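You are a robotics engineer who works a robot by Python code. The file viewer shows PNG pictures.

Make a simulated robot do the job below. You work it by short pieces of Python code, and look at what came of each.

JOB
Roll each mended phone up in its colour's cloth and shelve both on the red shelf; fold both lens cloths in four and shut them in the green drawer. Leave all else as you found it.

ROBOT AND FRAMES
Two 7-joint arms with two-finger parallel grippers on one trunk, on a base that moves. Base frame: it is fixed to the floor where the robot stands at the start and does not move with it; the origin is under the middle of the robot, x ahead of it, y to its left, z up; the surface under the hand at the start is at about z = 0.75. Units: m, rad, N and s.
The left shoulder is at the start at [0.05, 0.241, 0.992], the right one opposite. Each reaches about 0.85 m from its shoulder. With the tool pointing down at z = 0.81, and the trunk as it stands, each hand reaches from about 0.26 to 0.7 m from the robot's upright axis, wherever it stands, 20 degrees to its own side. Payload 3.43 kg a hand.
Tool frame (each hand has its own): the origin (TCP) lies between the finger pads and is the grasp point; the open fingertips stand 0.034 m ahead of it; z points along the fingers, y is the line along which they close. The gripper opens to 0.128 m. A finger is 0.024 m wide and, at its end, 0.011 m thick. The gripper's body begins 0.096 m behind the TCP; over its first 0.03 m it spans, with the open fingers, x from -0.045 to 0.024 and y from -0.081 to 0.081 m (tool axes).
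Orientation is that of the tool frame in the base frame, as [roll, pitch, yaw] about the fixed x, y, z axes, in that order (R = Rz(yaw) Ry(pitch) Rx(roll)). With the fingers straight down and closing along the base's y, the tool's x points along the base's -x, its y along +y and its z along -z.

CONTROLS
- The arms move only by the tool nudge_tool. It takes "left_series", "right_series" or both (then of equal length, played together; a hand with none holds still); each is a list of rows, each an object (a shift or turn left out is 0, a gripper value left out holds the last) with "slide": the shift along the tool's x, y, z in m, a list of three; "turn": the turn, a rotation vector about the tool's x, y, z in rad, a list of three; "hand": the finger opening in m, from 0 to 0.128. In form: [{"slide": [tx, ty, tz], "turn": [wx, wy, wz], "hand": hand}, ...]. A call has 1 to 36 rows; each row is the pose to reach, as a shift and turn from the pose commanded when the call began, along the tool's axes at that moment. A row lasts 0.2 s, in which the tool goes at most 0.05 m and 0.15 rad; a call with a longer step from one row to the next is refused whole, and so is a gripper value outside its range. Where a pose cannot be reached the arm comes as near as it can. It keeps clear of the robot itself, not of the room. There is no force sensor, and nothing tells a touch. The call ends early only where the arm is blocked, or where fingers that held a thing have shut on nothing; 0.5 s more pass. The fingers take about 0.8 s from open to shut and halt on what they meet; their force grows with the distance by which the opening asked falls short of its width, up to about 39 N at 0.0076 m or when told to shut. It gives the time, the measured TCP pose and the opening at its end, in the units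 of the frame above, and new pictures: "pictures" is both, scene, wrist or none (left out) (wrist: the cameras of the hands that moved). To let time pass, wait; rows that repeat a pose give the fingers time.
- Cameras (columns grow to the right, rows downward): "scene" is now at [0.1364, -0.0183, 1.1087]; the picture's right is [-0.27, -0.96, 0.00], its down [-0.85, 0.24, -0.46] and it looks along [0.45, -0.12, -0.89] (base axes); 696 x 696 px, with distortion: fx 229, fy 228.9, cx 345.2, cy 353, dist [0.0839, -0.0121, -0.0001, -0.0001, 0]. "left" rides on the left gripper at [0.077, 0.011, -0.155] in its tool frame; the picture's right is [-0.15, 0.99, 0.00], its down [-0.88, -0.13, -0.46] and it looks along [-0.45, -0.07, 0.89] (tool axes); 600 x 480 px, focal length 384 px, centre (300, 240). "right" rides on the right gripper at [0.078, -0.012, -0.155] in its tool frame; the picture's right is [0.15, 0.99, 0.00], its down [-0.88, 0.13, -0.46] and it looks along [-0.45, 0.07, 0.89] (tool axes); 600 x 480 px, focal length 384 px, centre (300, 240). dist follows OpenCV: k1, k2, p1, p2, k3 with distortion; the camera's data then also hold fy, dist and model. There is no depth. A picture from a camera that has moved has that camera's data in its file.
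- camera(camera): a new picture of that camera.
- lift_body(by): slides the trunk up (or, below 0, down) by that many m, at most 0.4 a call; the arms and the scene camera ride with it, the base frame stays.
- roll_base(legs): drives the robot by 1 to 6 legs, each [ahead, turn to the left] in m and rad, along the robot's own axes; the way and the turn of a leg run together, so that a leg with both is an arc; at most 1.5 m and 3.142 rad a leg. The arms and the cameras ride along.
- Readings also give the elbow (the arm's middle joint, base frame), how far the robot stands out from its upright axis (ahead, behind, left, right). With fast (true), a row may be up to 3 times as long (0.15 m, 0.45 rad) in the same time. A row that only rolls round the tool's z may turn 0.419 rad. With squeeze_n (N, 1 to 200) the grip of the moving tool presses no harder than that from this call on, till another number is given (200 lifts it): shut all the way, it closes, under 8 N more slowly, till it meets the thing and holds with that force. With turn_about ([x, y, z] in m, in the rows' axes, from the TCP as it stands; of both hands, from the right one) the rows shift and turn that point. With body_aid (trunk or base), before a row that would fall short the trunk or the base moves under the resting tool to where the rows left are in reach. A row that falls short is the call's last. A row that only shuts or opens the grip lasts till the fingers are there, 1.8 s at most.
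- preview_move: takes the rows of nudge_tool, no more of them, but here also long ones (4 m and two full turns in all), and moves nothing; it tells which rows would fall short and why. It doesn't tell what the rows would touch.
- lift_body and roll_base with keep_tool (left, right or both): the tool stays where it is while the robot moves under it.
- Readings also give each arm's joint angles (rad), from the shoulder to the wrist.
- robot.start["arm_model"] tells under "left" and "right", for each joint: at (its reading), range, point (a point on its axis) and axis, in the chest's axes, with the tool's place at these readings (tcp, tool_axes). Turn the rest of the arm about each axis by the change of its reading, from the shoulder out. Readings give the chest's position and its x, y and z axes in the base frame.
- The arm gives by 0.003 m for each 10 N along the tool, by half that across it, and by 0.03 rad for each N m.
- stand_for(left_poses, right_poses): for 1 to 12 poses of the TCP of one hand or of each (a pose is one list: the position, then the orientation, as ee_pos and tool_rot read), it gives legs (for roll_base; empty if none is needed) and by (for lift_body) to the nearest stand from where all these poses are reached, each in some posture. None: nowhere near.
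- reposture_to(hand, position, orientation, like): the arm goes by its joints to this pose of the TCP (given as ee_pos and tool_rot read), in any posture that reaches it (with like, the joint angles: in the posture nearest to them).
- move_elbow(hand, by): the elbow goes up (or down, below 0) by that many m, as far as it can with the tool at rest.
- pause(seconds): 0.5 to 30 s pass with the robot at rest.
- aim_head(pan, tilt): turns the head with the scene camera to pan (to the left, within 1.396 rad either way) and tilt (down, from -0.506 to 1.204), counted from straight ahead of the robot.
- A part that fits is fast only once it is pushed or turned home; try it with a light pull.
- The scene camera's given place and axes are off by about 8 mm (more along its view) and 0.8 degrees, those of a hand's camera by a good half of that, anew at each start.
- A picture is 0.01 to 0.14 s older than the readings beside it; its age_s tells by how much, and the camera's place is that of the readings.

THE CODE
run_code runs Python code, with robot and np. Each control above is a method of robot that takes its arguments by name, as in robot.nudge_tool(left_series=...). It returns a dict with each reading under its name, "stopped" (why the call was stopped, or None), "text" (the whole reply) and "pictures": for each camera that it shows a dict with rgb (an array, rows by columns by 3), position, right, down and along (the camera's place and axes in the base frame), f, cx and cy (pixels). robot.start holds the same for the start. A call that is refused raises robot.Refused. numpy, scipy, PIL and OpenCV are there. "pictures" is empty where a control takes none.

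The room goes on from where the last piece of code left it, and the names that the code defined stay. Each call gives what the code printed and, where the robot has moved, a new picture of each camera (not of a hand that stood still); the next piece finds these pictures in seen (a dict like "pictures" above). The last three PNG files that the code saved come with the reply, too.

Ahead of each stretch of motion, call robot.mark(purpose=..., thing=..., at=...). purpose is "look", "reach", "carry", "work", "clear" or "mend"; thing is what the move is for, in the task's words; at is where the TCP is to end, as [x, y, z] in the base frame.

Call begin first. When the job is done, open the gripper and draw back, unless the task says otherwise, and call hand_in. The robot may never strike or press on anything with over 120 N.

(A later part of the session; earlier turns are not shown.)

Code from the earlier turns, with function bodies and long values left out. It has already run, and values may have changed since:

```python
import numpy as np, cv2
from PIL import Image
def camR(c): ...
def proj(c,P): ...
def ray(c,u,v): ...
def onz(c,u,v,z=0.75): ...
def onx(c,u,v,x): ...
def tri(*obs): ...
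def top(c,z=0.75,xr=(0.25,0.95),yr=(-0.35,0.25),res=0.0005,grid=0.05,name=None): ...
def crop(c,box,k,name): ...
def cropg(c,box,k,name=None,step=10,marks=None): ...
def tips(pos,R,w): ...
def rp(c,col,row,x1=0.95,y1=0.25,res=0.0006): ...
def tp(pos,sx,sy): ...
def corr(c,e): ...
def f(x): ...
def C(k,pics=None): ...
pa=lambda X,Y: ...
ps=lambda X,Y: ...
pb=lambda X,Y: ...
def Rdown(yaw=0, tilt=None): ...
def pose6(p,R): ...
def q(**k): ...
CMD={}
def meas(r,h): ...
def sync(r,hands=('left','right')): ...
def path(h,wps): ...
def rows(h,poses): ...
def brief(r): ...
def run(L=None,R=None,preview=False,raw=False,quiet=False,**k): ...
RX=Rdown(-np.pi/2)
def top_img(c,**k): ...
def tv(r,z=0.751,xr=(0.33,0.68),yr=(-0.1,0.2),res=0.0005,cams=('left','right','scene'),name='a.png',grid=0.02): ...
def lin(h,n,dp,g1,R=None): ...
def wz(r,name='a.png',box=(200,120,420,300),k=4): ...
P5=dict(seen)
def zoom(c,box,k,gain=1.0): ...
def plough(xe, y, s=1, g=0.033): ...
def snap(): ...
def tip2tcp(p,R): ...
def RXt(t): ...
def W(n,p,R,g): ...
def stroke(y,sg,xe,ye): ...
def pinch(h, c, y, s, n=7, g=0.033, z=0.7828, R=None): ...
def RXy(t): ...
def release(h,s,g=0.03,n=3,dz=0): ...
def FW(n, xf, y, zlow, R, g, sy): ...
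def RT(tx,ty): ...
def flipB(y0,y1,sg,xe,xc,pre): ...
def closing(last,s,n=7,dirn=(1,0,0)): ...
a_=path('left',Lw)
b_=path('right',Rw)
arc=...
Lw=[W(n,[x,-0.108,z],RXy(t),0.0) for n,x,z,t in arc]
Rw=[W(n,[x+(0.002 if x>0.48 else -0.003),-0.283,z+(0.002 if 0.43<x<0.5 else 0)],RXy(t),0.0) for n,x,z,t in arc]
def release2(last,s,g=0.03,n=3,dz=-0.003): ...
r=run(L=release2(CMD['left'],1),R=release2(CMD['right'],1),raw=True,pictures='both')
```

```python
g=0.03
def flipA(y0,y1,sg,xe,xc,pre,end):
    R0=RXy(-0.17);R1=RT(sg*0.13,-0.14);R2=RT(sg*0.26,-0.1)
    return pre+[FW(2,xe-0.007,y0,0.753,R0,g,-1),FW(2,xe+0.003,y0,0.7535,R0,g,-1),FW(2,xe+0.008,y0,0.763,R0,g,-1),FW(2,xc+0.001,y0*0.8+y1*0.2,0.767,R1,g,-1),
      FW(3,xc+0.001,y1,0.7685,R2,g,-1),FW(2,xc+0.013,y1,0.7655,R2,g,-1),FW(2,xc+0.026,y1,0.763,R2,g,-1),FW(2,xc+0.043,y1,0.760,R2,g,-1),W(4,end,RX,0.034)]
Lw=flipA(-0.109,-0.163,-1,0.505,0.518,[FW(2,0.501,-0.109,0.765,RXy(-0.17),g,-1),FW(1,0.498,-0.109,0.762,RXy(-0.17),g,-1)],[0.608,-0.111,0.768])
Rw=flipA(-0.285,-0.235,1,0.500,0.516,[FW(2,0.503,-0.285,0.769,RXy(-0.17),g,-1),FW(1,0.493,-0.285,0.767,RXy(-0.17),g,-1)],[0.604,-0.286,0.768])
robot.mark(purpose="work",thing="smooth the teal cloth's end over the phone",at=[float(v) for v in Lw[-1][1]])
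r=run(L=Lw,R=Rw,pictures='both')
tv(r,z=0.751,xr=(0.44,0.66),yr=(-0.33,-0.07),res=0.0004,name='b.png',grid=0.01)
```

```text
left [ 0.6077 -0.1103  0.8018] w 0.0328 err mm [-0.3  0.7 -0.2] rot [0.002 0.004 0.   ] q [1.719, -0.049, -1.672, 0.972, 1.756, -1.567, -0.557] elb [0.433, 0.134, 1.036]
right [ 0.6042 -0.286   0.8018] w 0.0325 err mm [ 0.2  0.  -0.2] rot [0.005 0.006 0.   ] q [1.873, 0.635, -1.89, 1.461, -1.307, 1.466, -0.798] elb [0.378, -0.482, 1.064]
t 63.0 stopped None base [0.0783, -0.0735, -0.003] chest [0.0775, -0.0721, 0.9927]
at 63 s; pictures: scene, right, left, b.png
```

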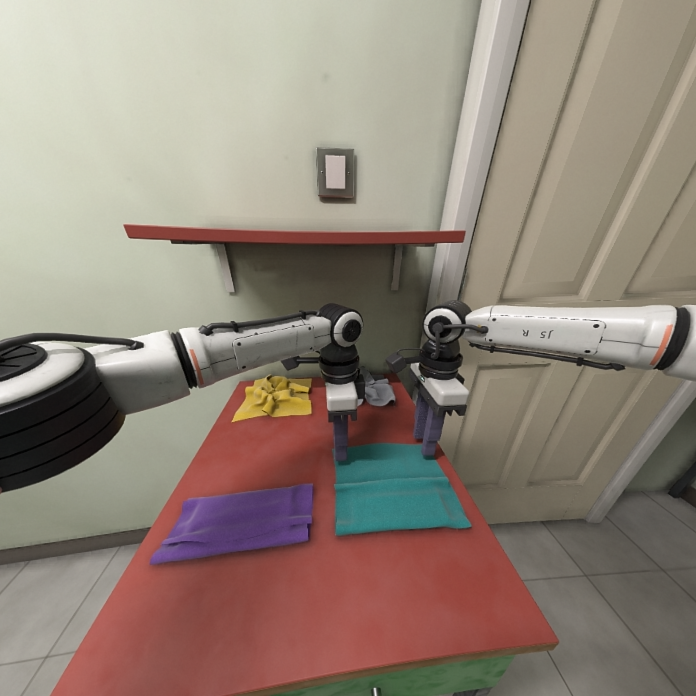

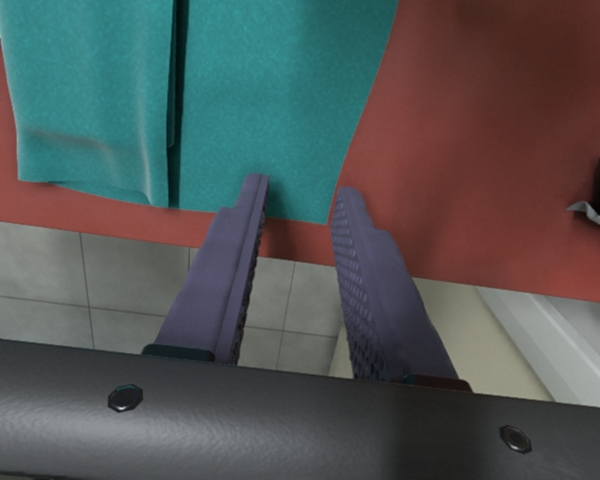

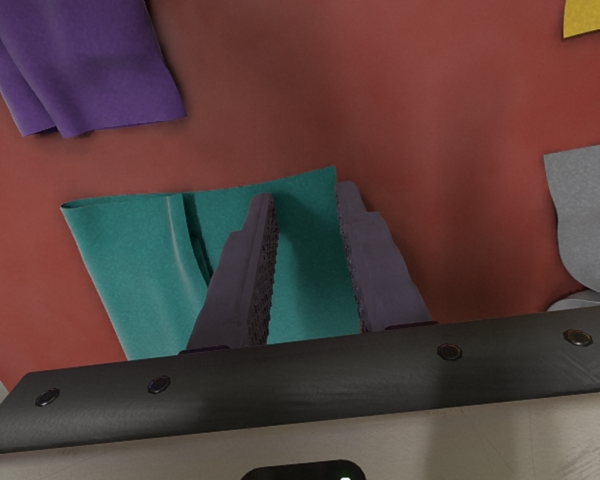

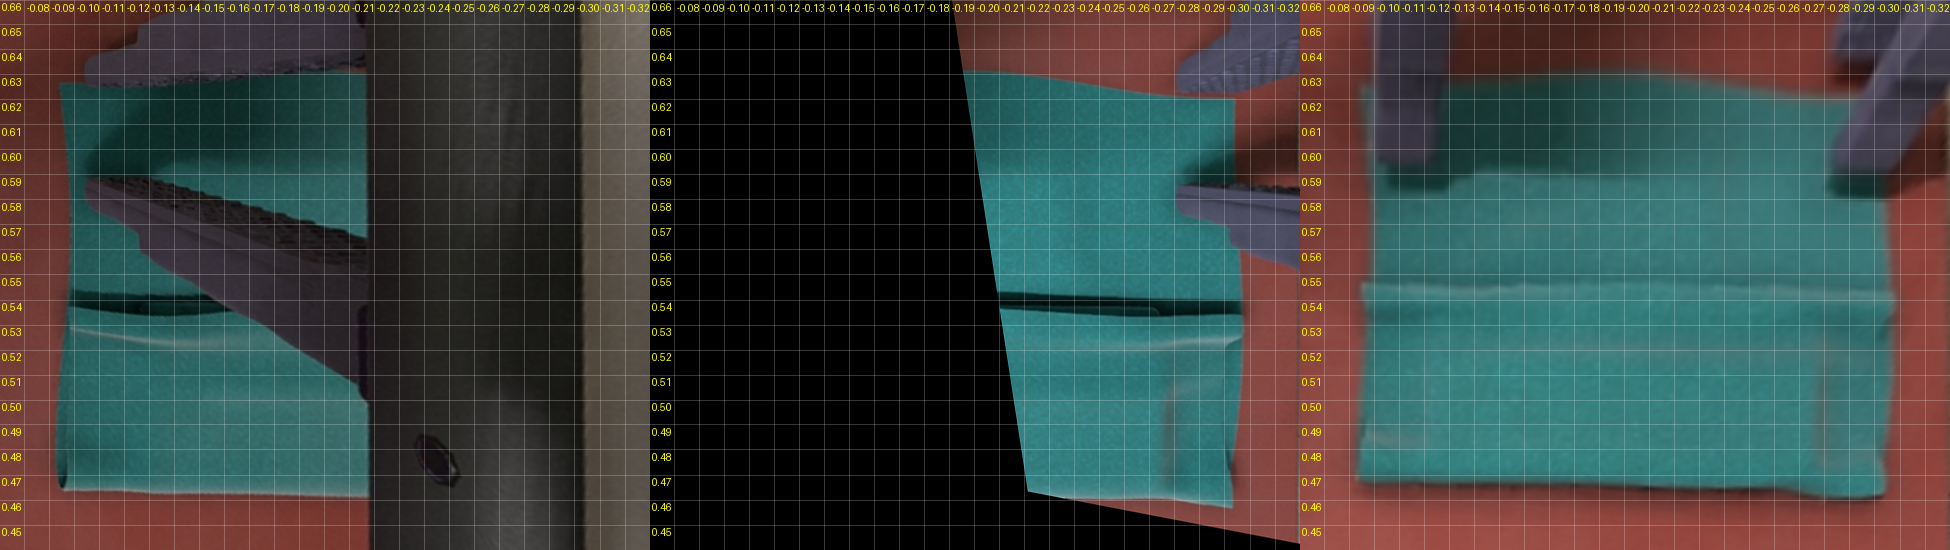

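```python
print(CMD['left'][0],CMD['right'][0],CMD['left'][2])
robot.mark(purpose="work",thing="roll the teal cloth round its phone",at=[0.513,-0.111,0.802])
a_=path('left',[(3,[0.608,-0.111,0.7828],RX,0.034)]);b_=path('right',[(3,[0.603,-0.286,0.7828],RX,0.034)])
r=run(L=a_+closing(a_[-1],-1),R=b_+closing(b_[-1],-1),raw=True,pictures='both')
wz(r)
```

```text
[ 0.608 -0.111  0.802] [ 0.604 -0.286  0.802] 0.034
left [ 0.5938 -0.1108  0.7852] w 0.0052 err mm [0.8 0.2 1.9] rot [0.002 0.    0.002] q [1.693, -0.016, -1.676, 1.072, 1.728, -1.538, -0.49] elb [0.435, 0.144, 1.028]
right [ 0.5893 -0.2856  0.7848] w 0.0052 err mm [1.3 0.4 1.5] rot [ 0.003 -0.002  0.003] q [1.855, 0.674, -1.899, 1.552, -1.342, 1.428, -0.75] elb [0.373, -0.492, 1.058]
t 65.3 stopped None base [0.0783, -0.0735, -0.003] chest [0.0772, -0.072, 0.9927]
at 65 s; pictures: scene, right, left, a.png
```

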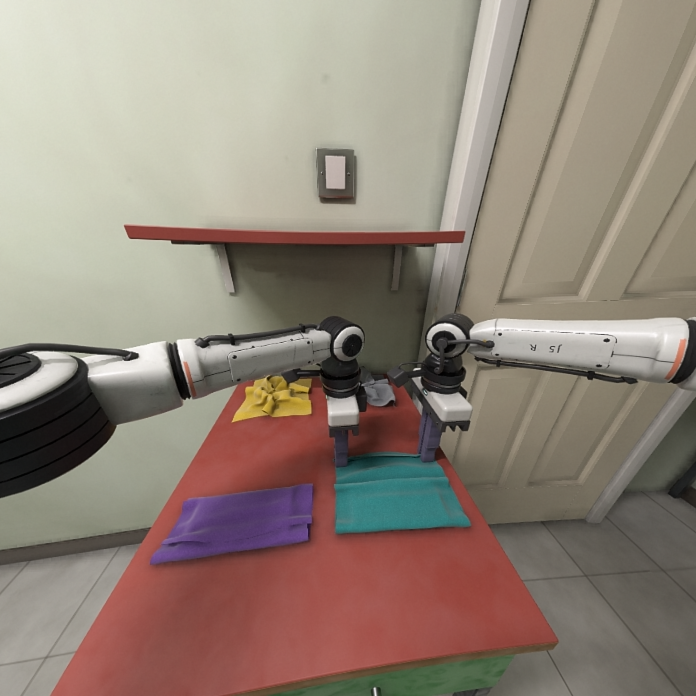

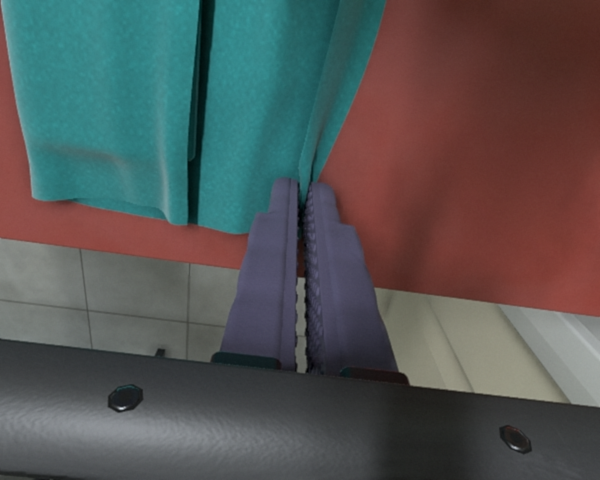

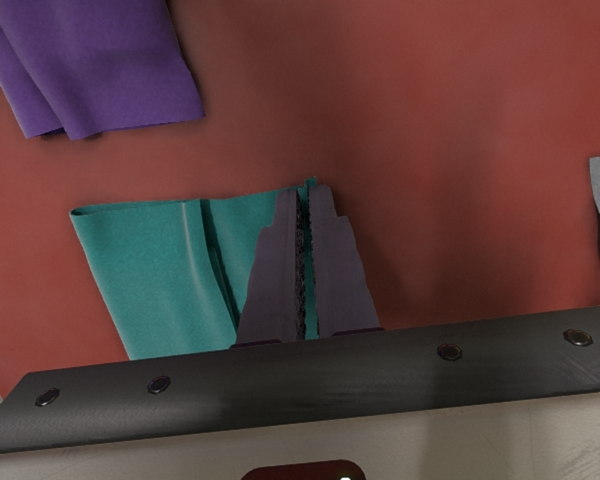

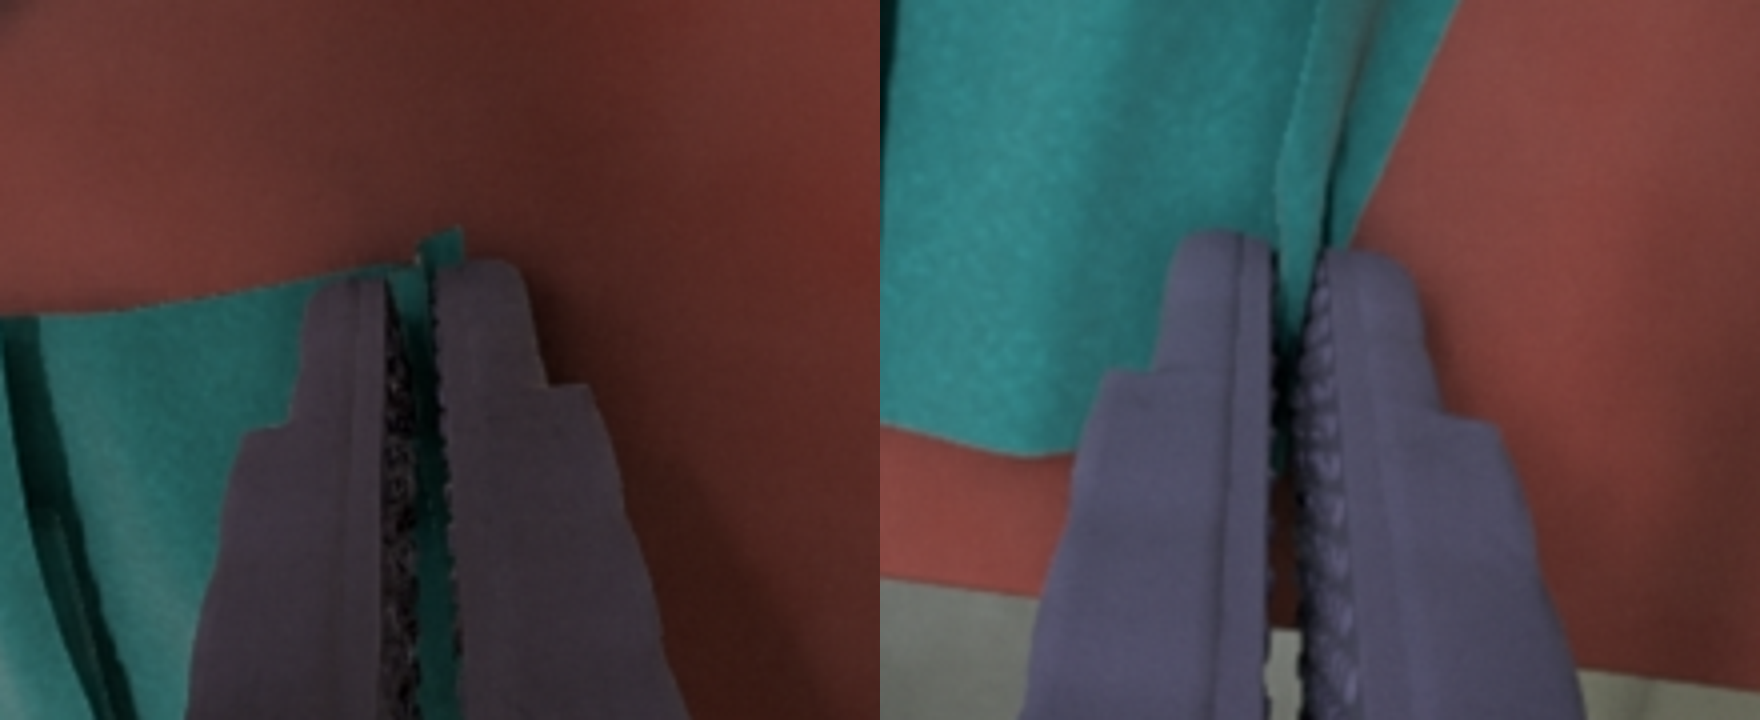

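```python
arc=[(2,0.588,0.771,0.0),(2,0.570,0.792,0.03),(2,0.544,0.801,0.07),(2,0.522,0.791,0.12),(2,0.509,0.775,0.16),(2,0.505,0.768,0.17)]
Lw=[W(n,[x,-0.110,z],RXy(t),0.0) for n,x,z,t in arc]
Rw=[W(n,[x+(0.001 if x<0.53 else -0.004),-0.286,z-(0.003 if 0.51<x<0.58 else 0)],RXy(t),0.0) for n,x,z,t in arc]
a_=path('left',Lw);b_=path('right',Rw)
r=run(L=a_+[a_[-1]]+release2(a_[-1],-1),R=b_+[b_[-1]]+release2(b_[-1],-1),raw=True,pictures='both')
wz(r,box=(160,100,420,300),k=3)
tv(r,z=0.765,xr=(0.44,0.60),yr=(-0.33,-0.07),res=0.0004,name='c.png',grid=0.01)
```

```text
left [ 0.4976 -0.1096  0.8008] w 0.0304 err mm [-0.3  0.4  0.1] rot [-0.004 -0.002  0.003] q [1.702, 0.082, -1.613, 1.379, 1.866, -1.607, -0.272] elb [0.436, 0.174, 1.032]
right [ 0.4995 -0.2854  0.8011] w 0.0296 err mm [0.6 0.6 0.4] rot [-0.002  0.003  0.002] q [1.915, 0.773, -1.892, 1.777, -1.208, 1.552, -0.632] elb [0.351, -0.516, 1.066]
t 69.3 stopped None base [0.0783, -0.0735, -0.003] chest [0.0775, -0.0721, 0.9927]
at 69 s; pictures: scene, right, left, a.png, c.png
```

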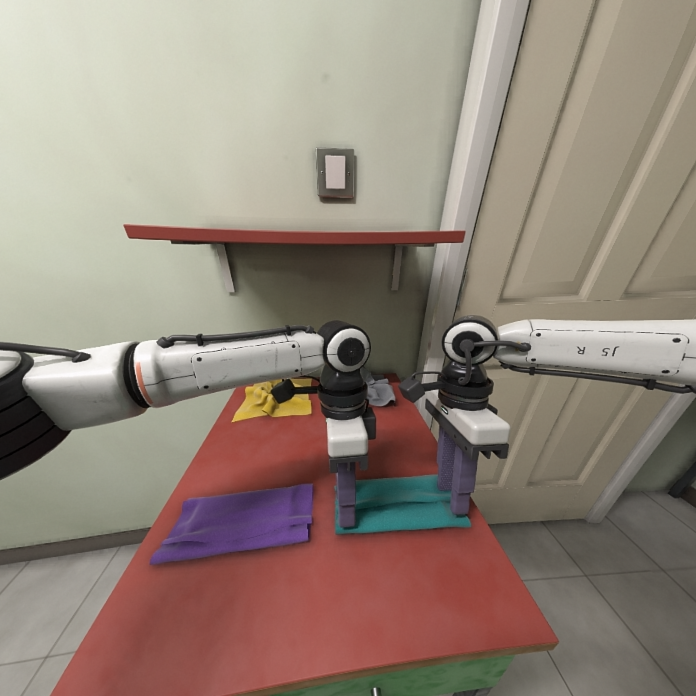

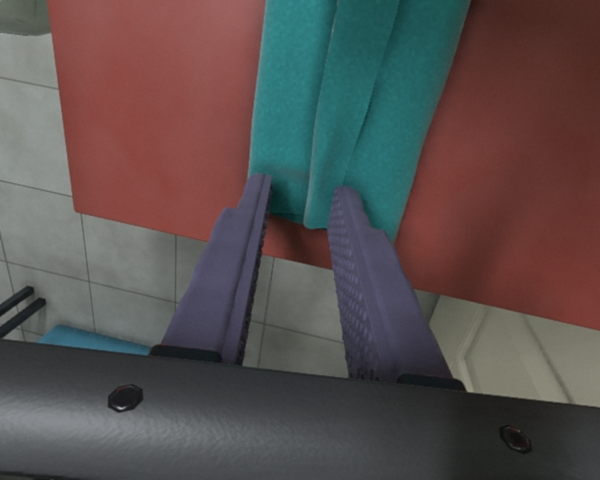

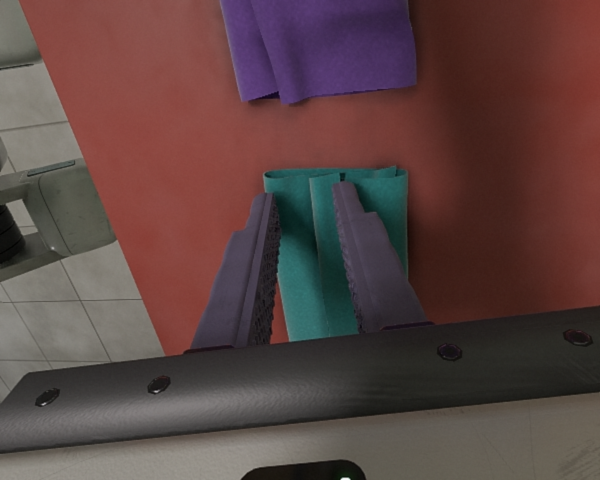

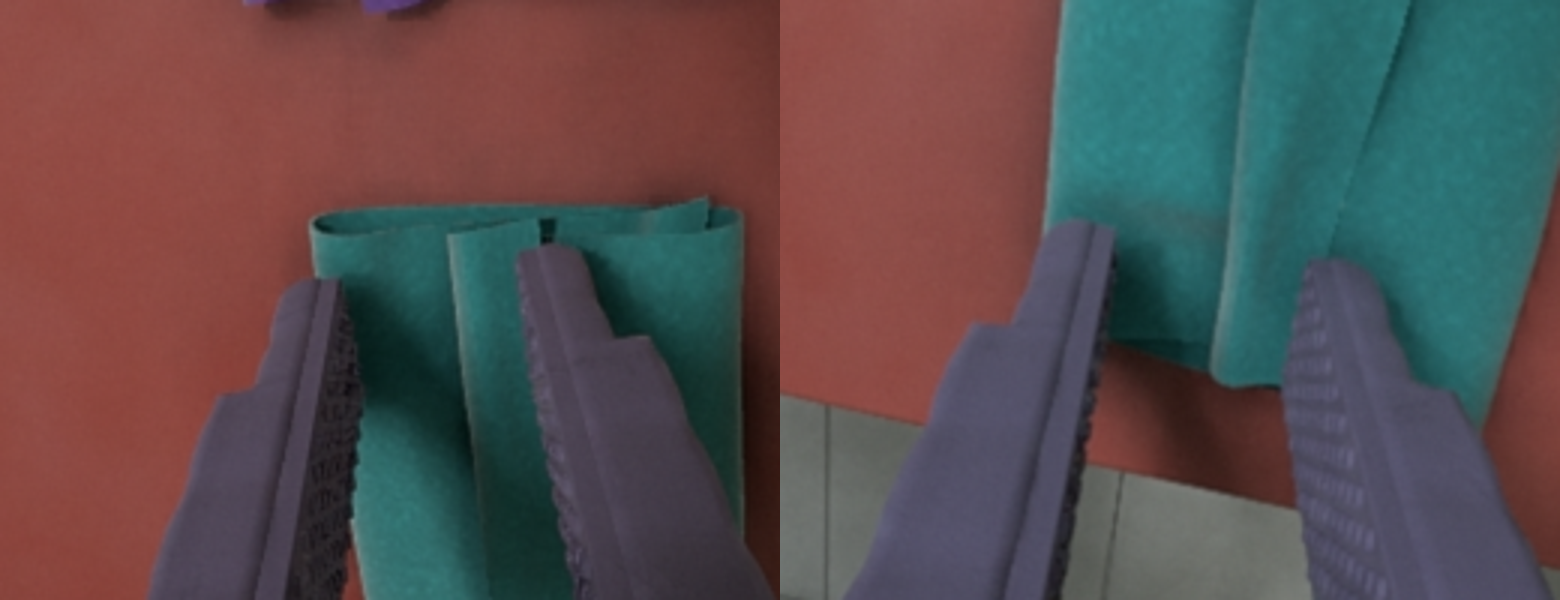

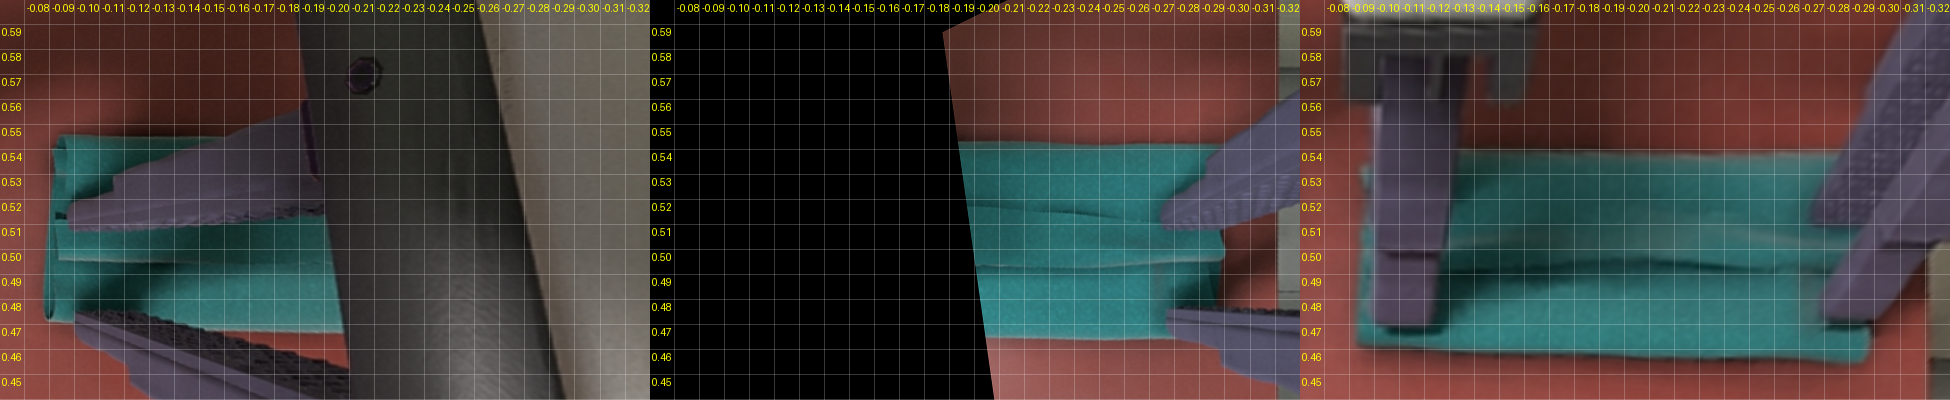

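```python
g=0.03
Lw=flipB(-0.109,-0.163,-1,0.513,0.495,[FW(2,0.511,-0.109,0.771,RXy(0.17),g,1),FW(1,0.520,-0.109,0.769,RXy(0.17),g,1)])
Rw=flipB(-0.286,-0.235,1,0.513,0.495,[FW(2,0.511,-0.286,0.771,RXy(0.17),g,1),FW(1,0.520,-0.286,0.769,RXy(0.17),g,1)])
robot.mark(purpose="work",thing="smooth the teal cloth's end over the phone",at=[float(v) for v in Lw[-1][1]])
Lw+=[(7,[0.495,0.04,0.83],RX,0.1),(2,[0.501,0.052,0.82],RX,0.1)]
Rw+=[(7,[0.495,-0.2,0.83],RX,0.1),(2,[0.503,-0.198,0.82],RX,0.1)]
r=run(L=Lw,R=Rw,pictures='both')
tv(r,z=0.762,xr=(0.42,0.58),yr=(-0.32,0.18),res=0.0008,name='b.png',grid=0.02)
```

```text
left [0.5013 0.053  0.8195] w 0.1004 err mm [ 0.3  1.  -0.5] rot [-0.002  0.006 -0.004] q [1.784, 0.614, -1.628, 1.859, 1.761, -1.583, -0.332] elb [0.387, 0.331, 1.048]
right [ 0.5032 -0.1981  0.8198] w 0.0998 err mm [ 0.2 -0.1 -0.2] rot [ 0.    -0.     0.001] q [1.963, 0.586, -1.847, 1.854, -1.271, 1.436, -0.372] elb [0.378, -0.469, 1.09]
t 76.1 stopped None base [0.0783, -0.0735, -0.003] chest [0.0775, -0.0721, 0.9927]
at 76 s; pictures: scene, right, left, b.png
```

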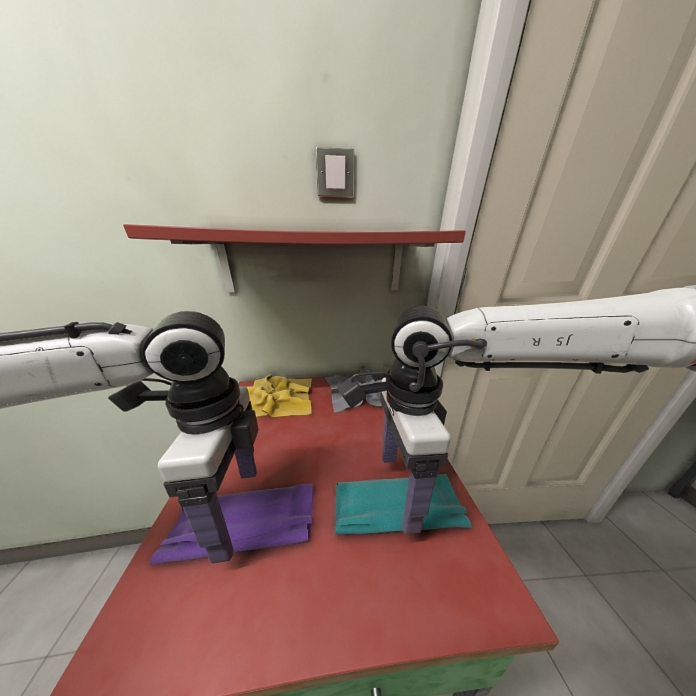

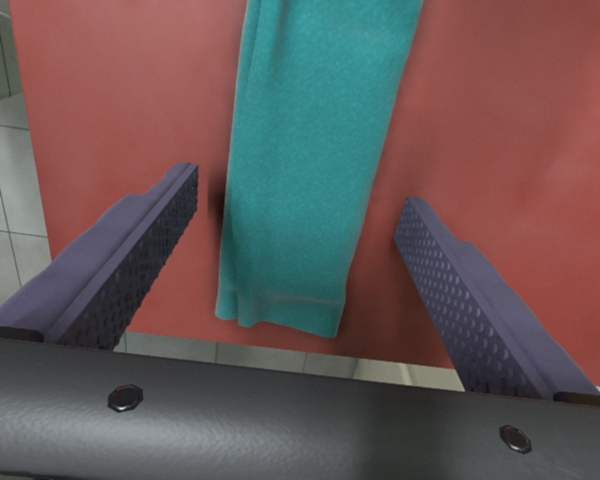

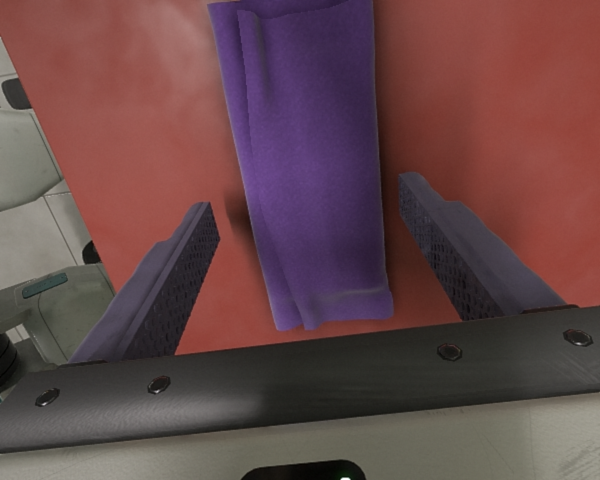

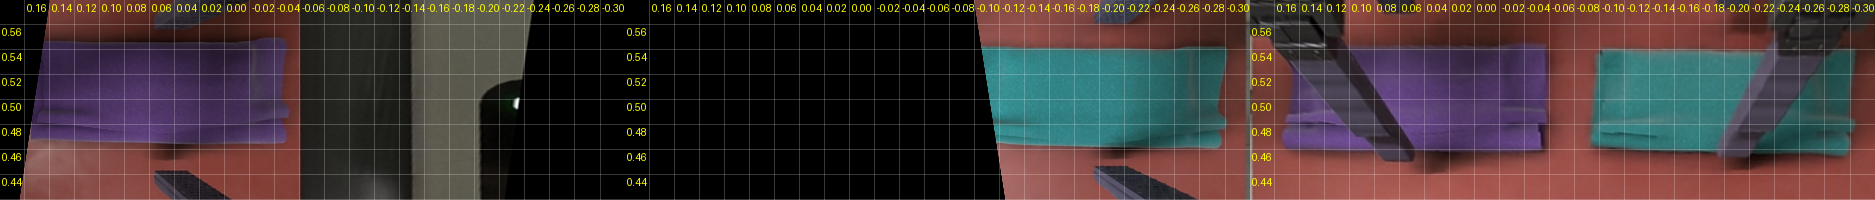

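```python
robot.mark(purpose="reach",thing="rolled-up phones",at=[0.5035,0.051,0.7855])
run(L=[(4,[0.5035,0.051,0.7855],RX,0.098)],R=[(4,[0.5015,-0.198,0.7855],RX,0.098)],quiet=True)
r=run(L=[(1,None,None,0.0)],R=[(1,None,None,0.0)],squeeze_n=16,pictures='both')
```

```text
left [0.5035 0.0514 0.7852] w 0.071 err mm [ 0.   0.4 -0.3] rot [-0.002  0.004 -0.004] q [1.723, 0.609, -1.662, 1.866, 1.693, -1.531, -0.325] elb [0.391, 0.33, 1.03]
right [ 0.5015 -0.1978  0.7851] w 0.071 err mm [ 0.   0.2 -0.4] rot [ 0.    -0.002  0.003] q [1.92, 0.581, -1.899, 1.88, -1.33, 1.363, -0.351] elb [0.383, -0.468, 1.078]
t 79.9 stopped None base [0.0783, -0.0735, -0.003] chest [0.0775, -0.0721, 0.9921]
at 80 s; pictures: scene, right, left
```

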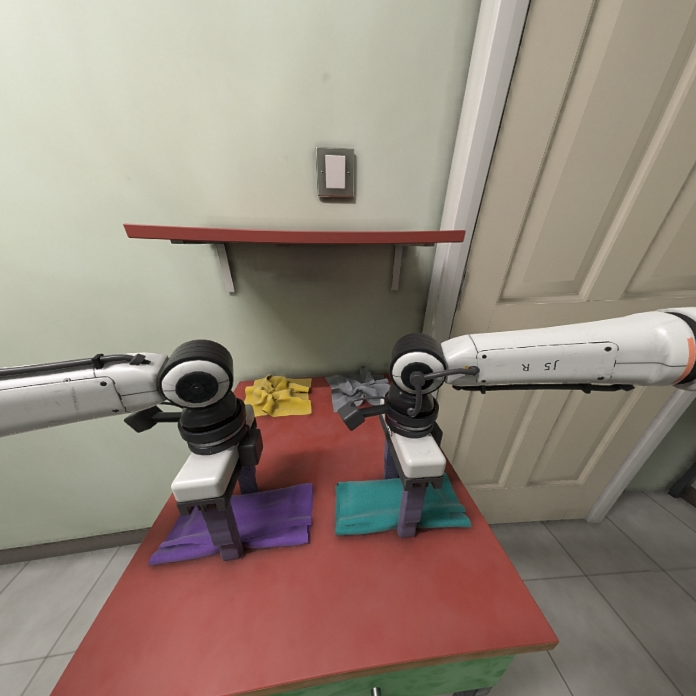

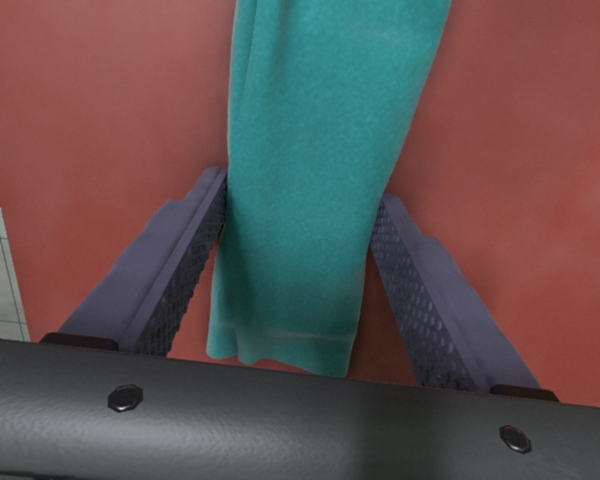

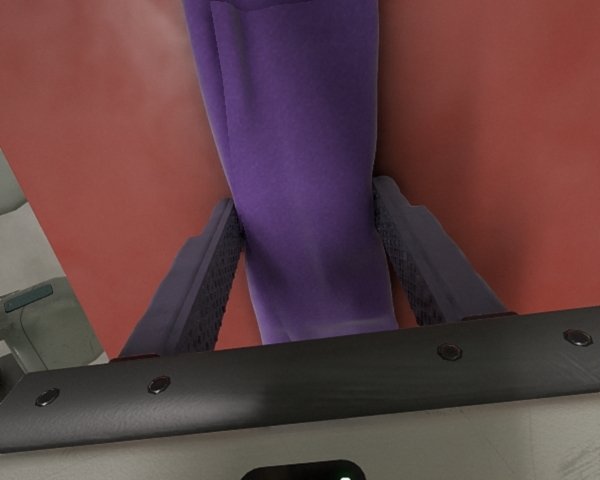

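```python
robot.mark(purpose="carry",thing="rolled-up phones to the red shelf",at=[0.77,0.055,1.205])
r=run(L=[(5,[0.5035,0.051,0.815],RX,0.0)],R=[(5,[0.5015,-0.198,0.815],RX,0.0)],pictures='both')
```

```text
left [0.5035 0.0516 0.815 ] w 0.071 err mm [0.  0.6 0. ] rot [-0.002  0.004 -0.004] q [1.778, 0.607, -1.637, 1.852, 1.752, -1.573, -0.333] elb [0.388, 0.329, 1.047]
right [ 0.5014 -0.1979  0.8147] w 0.071 err mm [-0.1  0.1 -0.3] rot [ 0.    -0.002  0.003] q [1.963, 0.586, -1.861, 1.866, -1.278, 1.419, -0.365] elb [0.378, -0.469, 1.091]
t 81.2 stopped None base [0.0783, -0.0735, -0.003] chest [0.0776, -0.0721, 0.993]
at 81 s; pictures: scene, right, left
```

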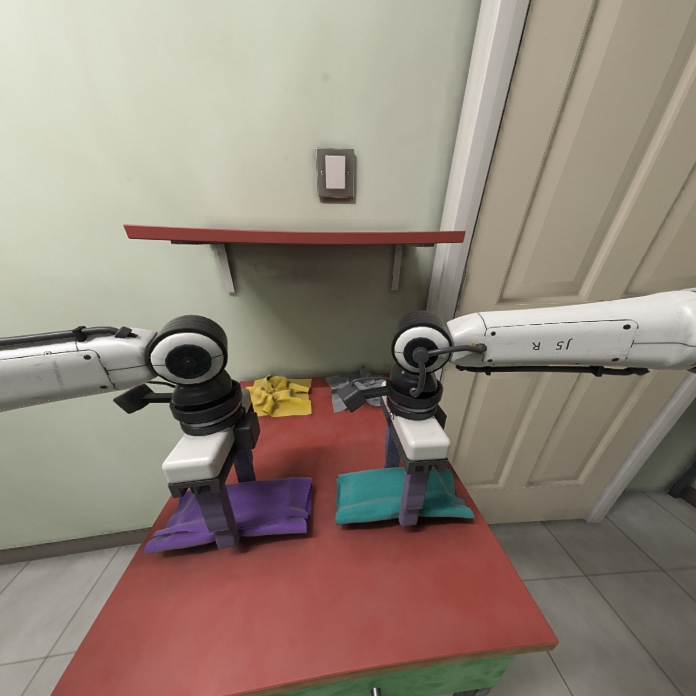

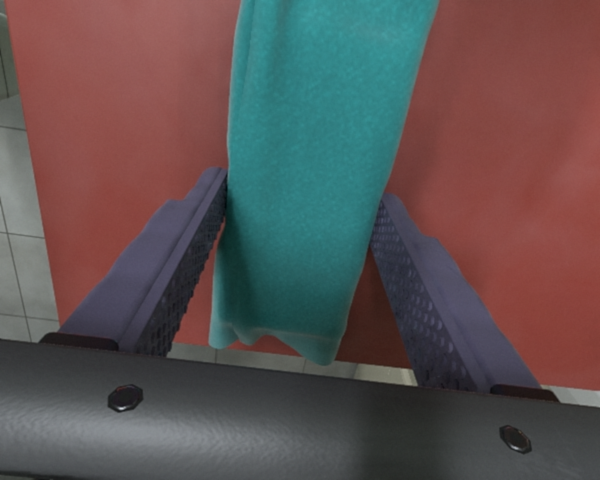

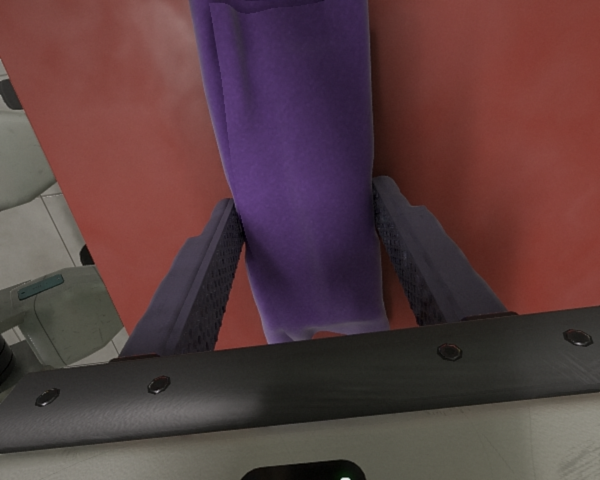

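```python
Sprev=C('scene')
r=robot.lift_body(by=0.235); sync(r); brief(r); print(r['trunk travel left (down, up)'])
rr=snap(); S3=C('scene',rr['pictures'])
top(S3,z=1.168,xr=(0.6,1.0),yr=(-0.4,0.26),res=0.0006,grid=0.02,name='a.png')
for X in (0.74,0.76,0.78):
    q(left_poses=[pose6([X,0.06,1.215],RX)],right_poses=[pose6([X,-0.2,1.215],RX)])
```

```text
left [0.5041 0.0517 1.0491] w 0.071 err mm [0. 0. 0.] rot [0. 0. 0.] q [1.785, 0.607, -1.646, 1.85, 1.756, -1.569, -0.337] elb [0.388, 0.329, 1.282]
right [ 0.5015 -0.1979  1.049 ] w 0.071 err mm [0. 0. 0.] rot [0. 0. 0.] q [1.969, 0.586, -1.866, 1.866, -1.274, 1.415, -0.367] elb [0.377, -0.469, 1.326]
t 84.8 stopped None base [0.0783, -0.0735, -0.003] chest [0.0777, -0.0721, 1.2272]
[-0.399, 0.002]
legs: None
by: None
legs: None
by: None
legs: None
by: None
at 85 s; pictures: scene, right, left, a.png
```

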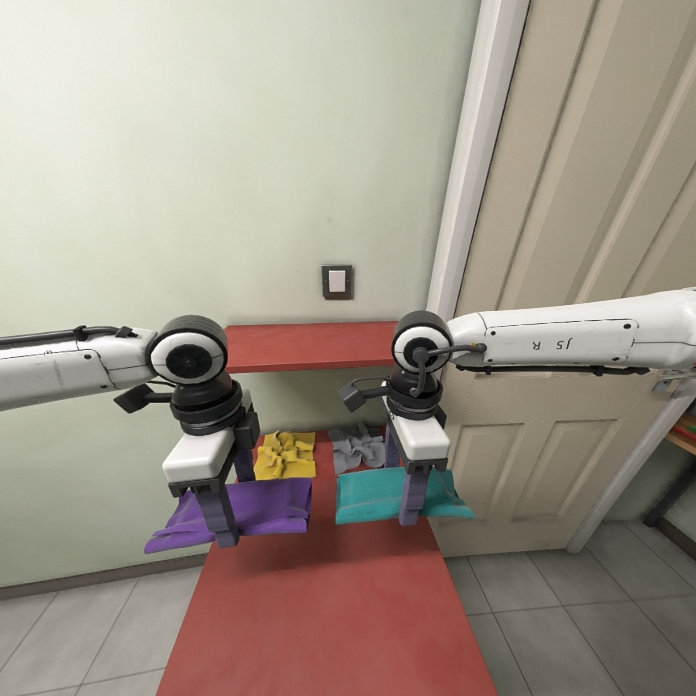

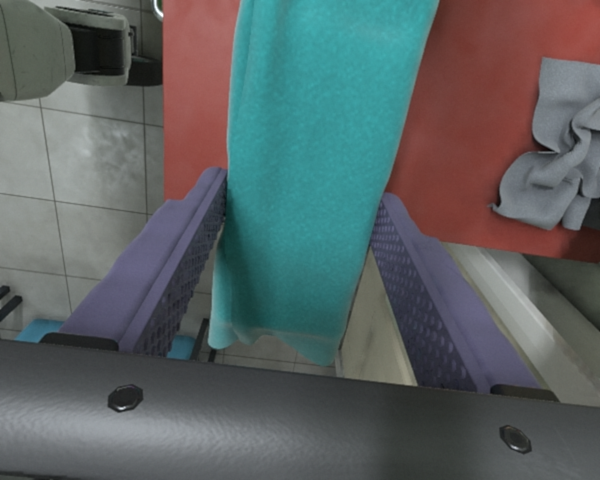

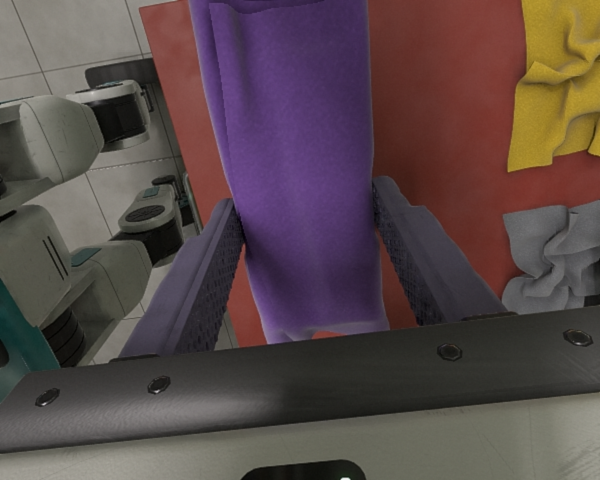

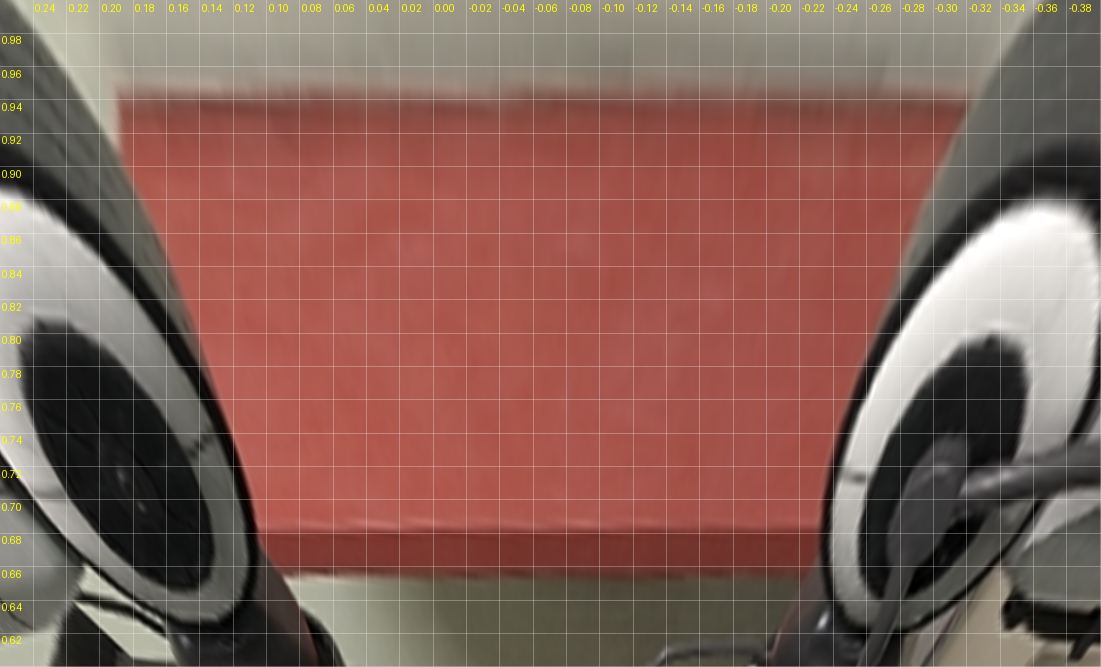

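```python
P6=rr['pictures']
print('shelf edge z from the low view',[onx(Sprev,u,v,0.683).round(4) for u,v in((300,231.5),(126,225),(464,231))])
ims=[top_img(C(k,P),z=0.08,xr=(0.0,0.6),yr=(-0.45,0.35),res=0.0013,grid=0.05) for k,P in(('left',P6),('right',P6),('left',P5))]
Image.fromarray(np.hstack(ims)).save('a.png')
Image.fromarray(np.hstack([zoom(P6['left'],(0,0,260,380),3,1.5),zoom(P6['right'],(0,0,260,380),3,1.3)])).save('b.png')
for X in (0.68,0.70,0.72):
    print(X);q(left_poses=[pose6([X,0.06,1.21],RX)],right_poses=[pose6([X,-0.2,1.21],RX)])
for X in (0.74,0.76):
    print(X,'L');q(left_poses=[pose6([X,0.06,1.21],RX)]);print('R');q(right_poses=[pose6([X,-0.2,1.21],RX)])
```

```text
shelf edge z from the low view [array([ 0.683 , -0.0576,  1.1678]), array([0.683 , 0.1828, 1.1676]), array([ 0.683 , -0.3277,  1.1668])]
0.68
legs: [[0.075, 0.0]]
by: 0.0
0.7
legs: [[0.075, 0.0]]
by: 0.0
0.72
legs: [[0.075, 0.0]]
by: 0.0
0.74 L
legs: [[0.0, -1.571], [-0.15, 0.0], [0.0, 0.524]]
by: 0.0
R
legs: [[0.0, -1.571], [0.15, 0.0], [0.0, 2.618]]
by: 0.0
0.76 L
legs: [[0.0, -1.571], [-0.15, 0.0], [0.0, 0.524]]
by: 0.0
R
legs: [[0.0, 0.785], [0.7425, 0.0], [0.0, -0.785]]
by: 0.0
at 85 s; pictures: scene, a.png, b.png
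```

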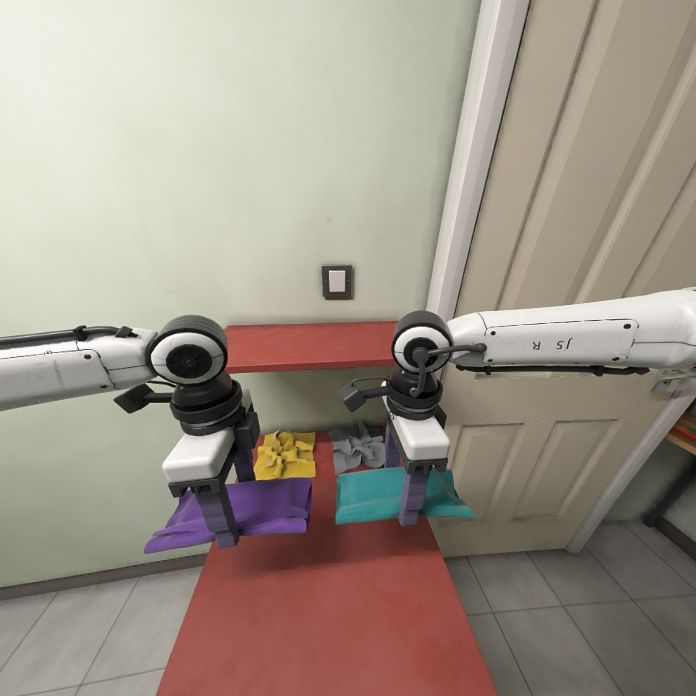

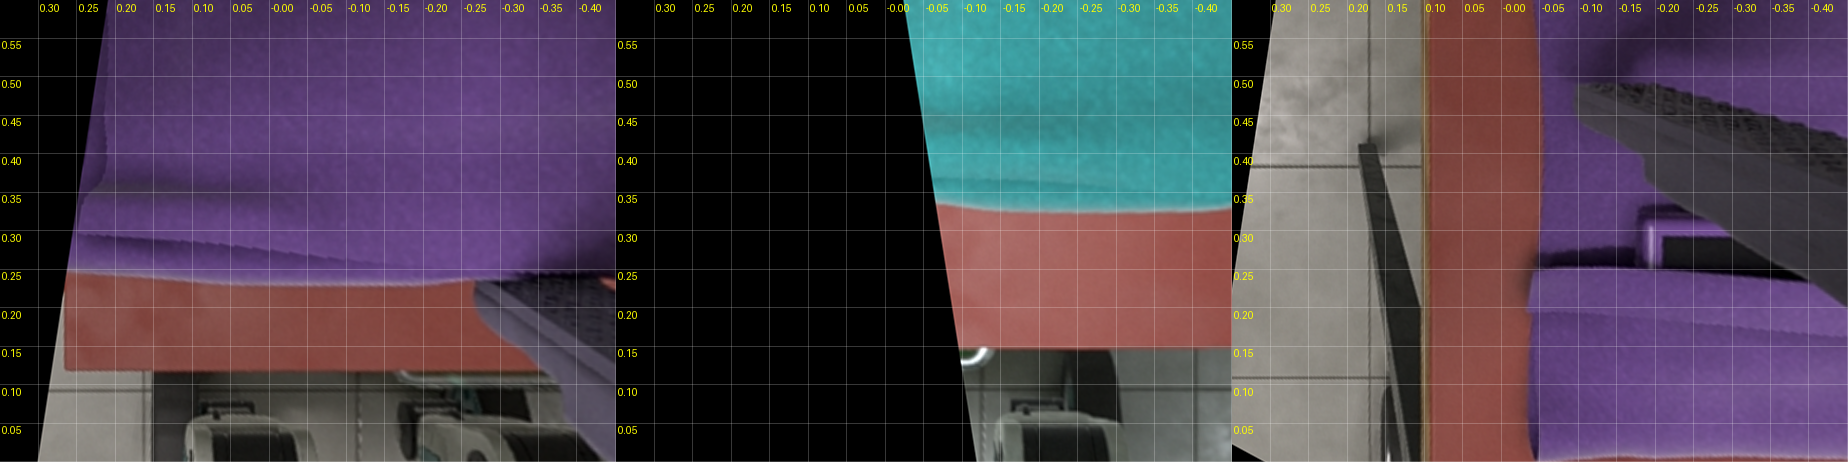

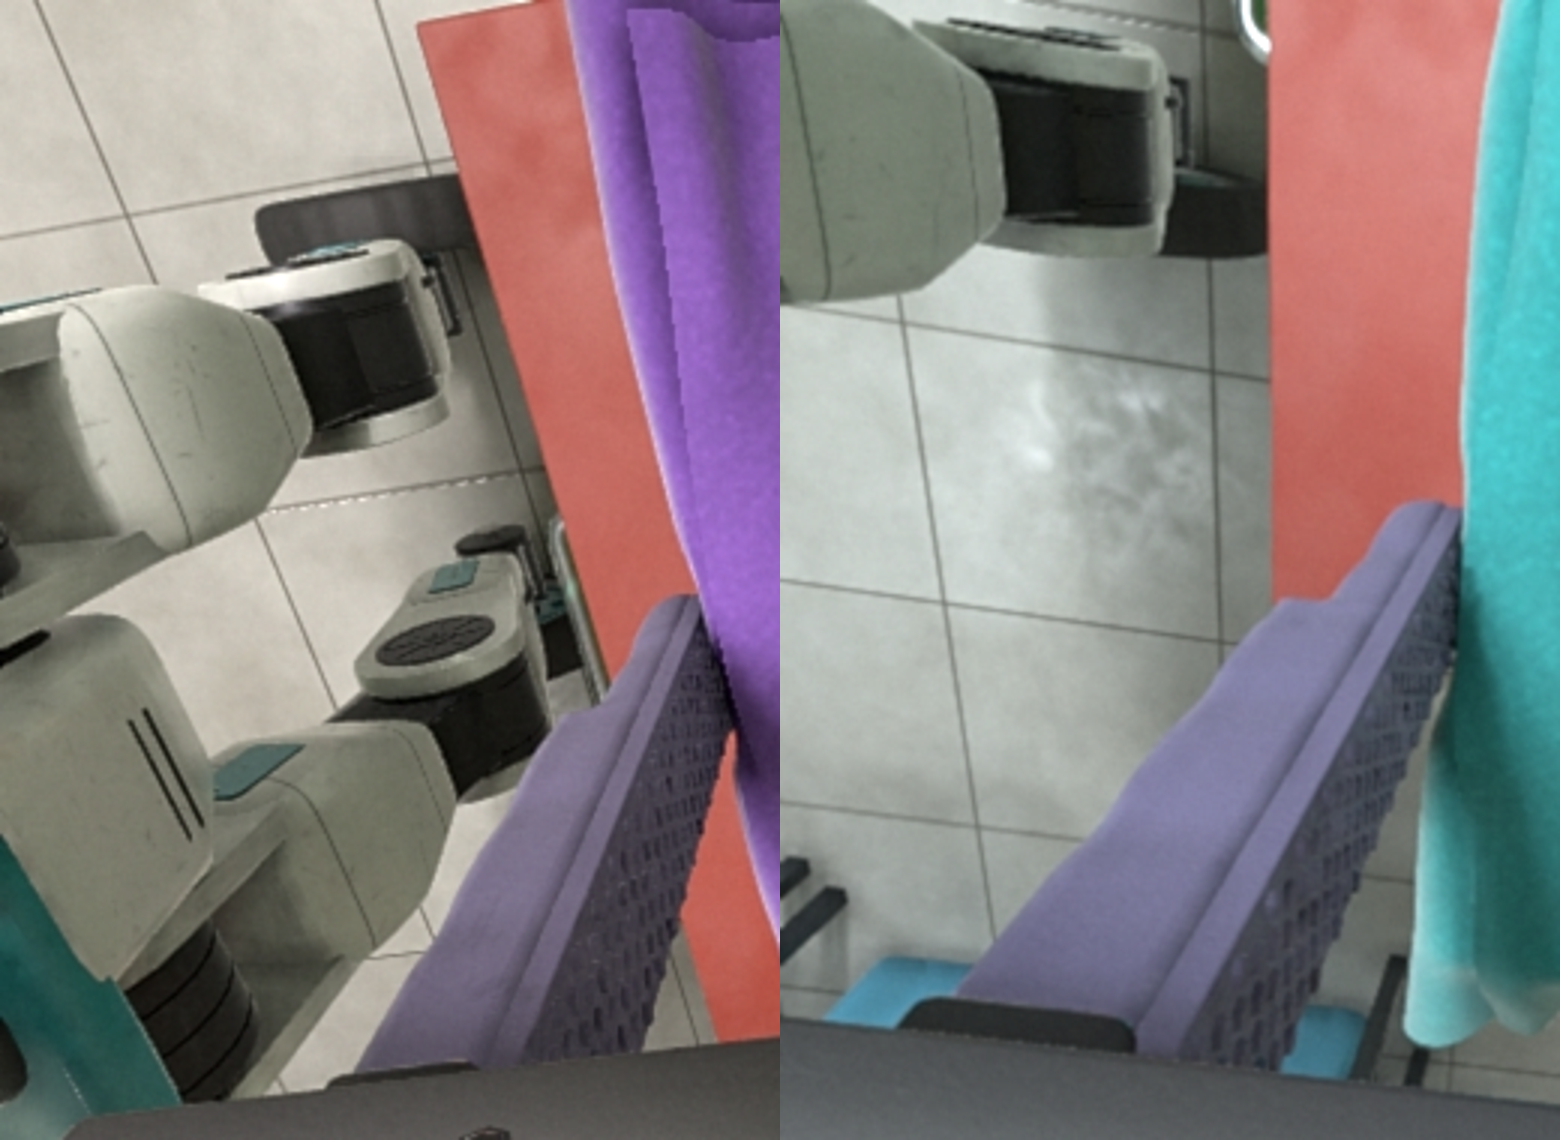

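```python
def shelf_paths(X,pitch,off=0.0,zs=1.168):
    out=[]
    for h,y in(('left',0.06),('right',-0.198)):
        p0=CMD[h][0]; R=RXy(-pitch)
        zt=zs+0.0015+0.0355*np.sin(pitch)+0.005*np.sin(pitch)
        out.append([(5,[p0[0]+0.005,(p0[1]+y)/2,1.17],RX,0.0),W(4,[0.61-off,y,1.205],RXy(-pitch*0.5),0.0),W(5,[X-0.015-off,y,1.198],R,0.0),W(4,[X-off,y,zt],R,0.0)])
    return out
for X,pitch in((0.75,0.0),(0.76,0.05),(0.77,0.085),(0.78,0.085)):
    Lw,Rw=shelf_paths(X,pitch,off=0.075); print('==',X,pitch); run(L=Lw,R=Rw,preview=True)
```

```text
== 0.75 0.0
left 18 max step 0.0331 0.001
right 18 max step 0.0329 0.001
every row is in reach
== 0.76 0.05
left 18 max step 0.0358 0.006
right 18 max step 0.0356 0.006
every row is in reach
== 0.77 0.085
left 18 max step 0.0386 0.011
right 18 max step 0.0384 0.011
every row is in reach
== 0.78 0.085
left 18 max step 0.0415 0.011
right 18 max step 0.0413 0.011
every row is in reach
at 85 s; pictures: scene
```

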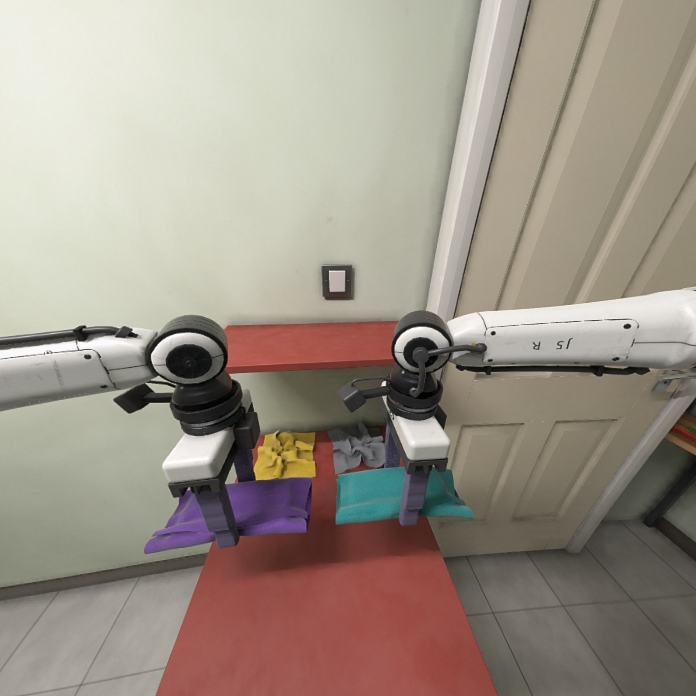

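```python
Lw=[(8,[0.56,0.06,1.25],RX,0.0)];Rw=[(8,[0.56,-0.198,1.25],RX,0.0)]
run(L=Lw,R=Rw,quiet=True)
r=robot.roll_base(legs=[[0.075,0.0]]); sync(r); brief(r); print(r['stands out'])
rr=snap()
tv(rr,z=1.168,xr=(0.6,0.96),yr=(-0.36,0.22),res=0.0009,name='b.png',grid=0.02)
```

```text
left [0.6347 0.0602 1.2507] w 0.071 err mm [0. 0. 0.] rot [0. 0. 0.] q [2.171, 0.41, -1.667, 1.274, 2.063, -1.862, -0.654] elb [0.446, 0.275, 1.391]
right [ 0.6361 -0.1973  1.2508] w 0.071 err mm [0. 0. 0.] rot [0. 0. 0.] q [2.197, 0.384, -1.714, 1.255, -1.045, 1.84, -0.674] elb [0.444, -0.411, 1.397]
t 90.3 stopped None base [0.1543, -0.0727, 0.005] chest [0.1537, -0.0716, 1.227]
[0.55, 0.28, 0.41, 0.41]
at 90 s; pictures: scene, right, left, b.png
```

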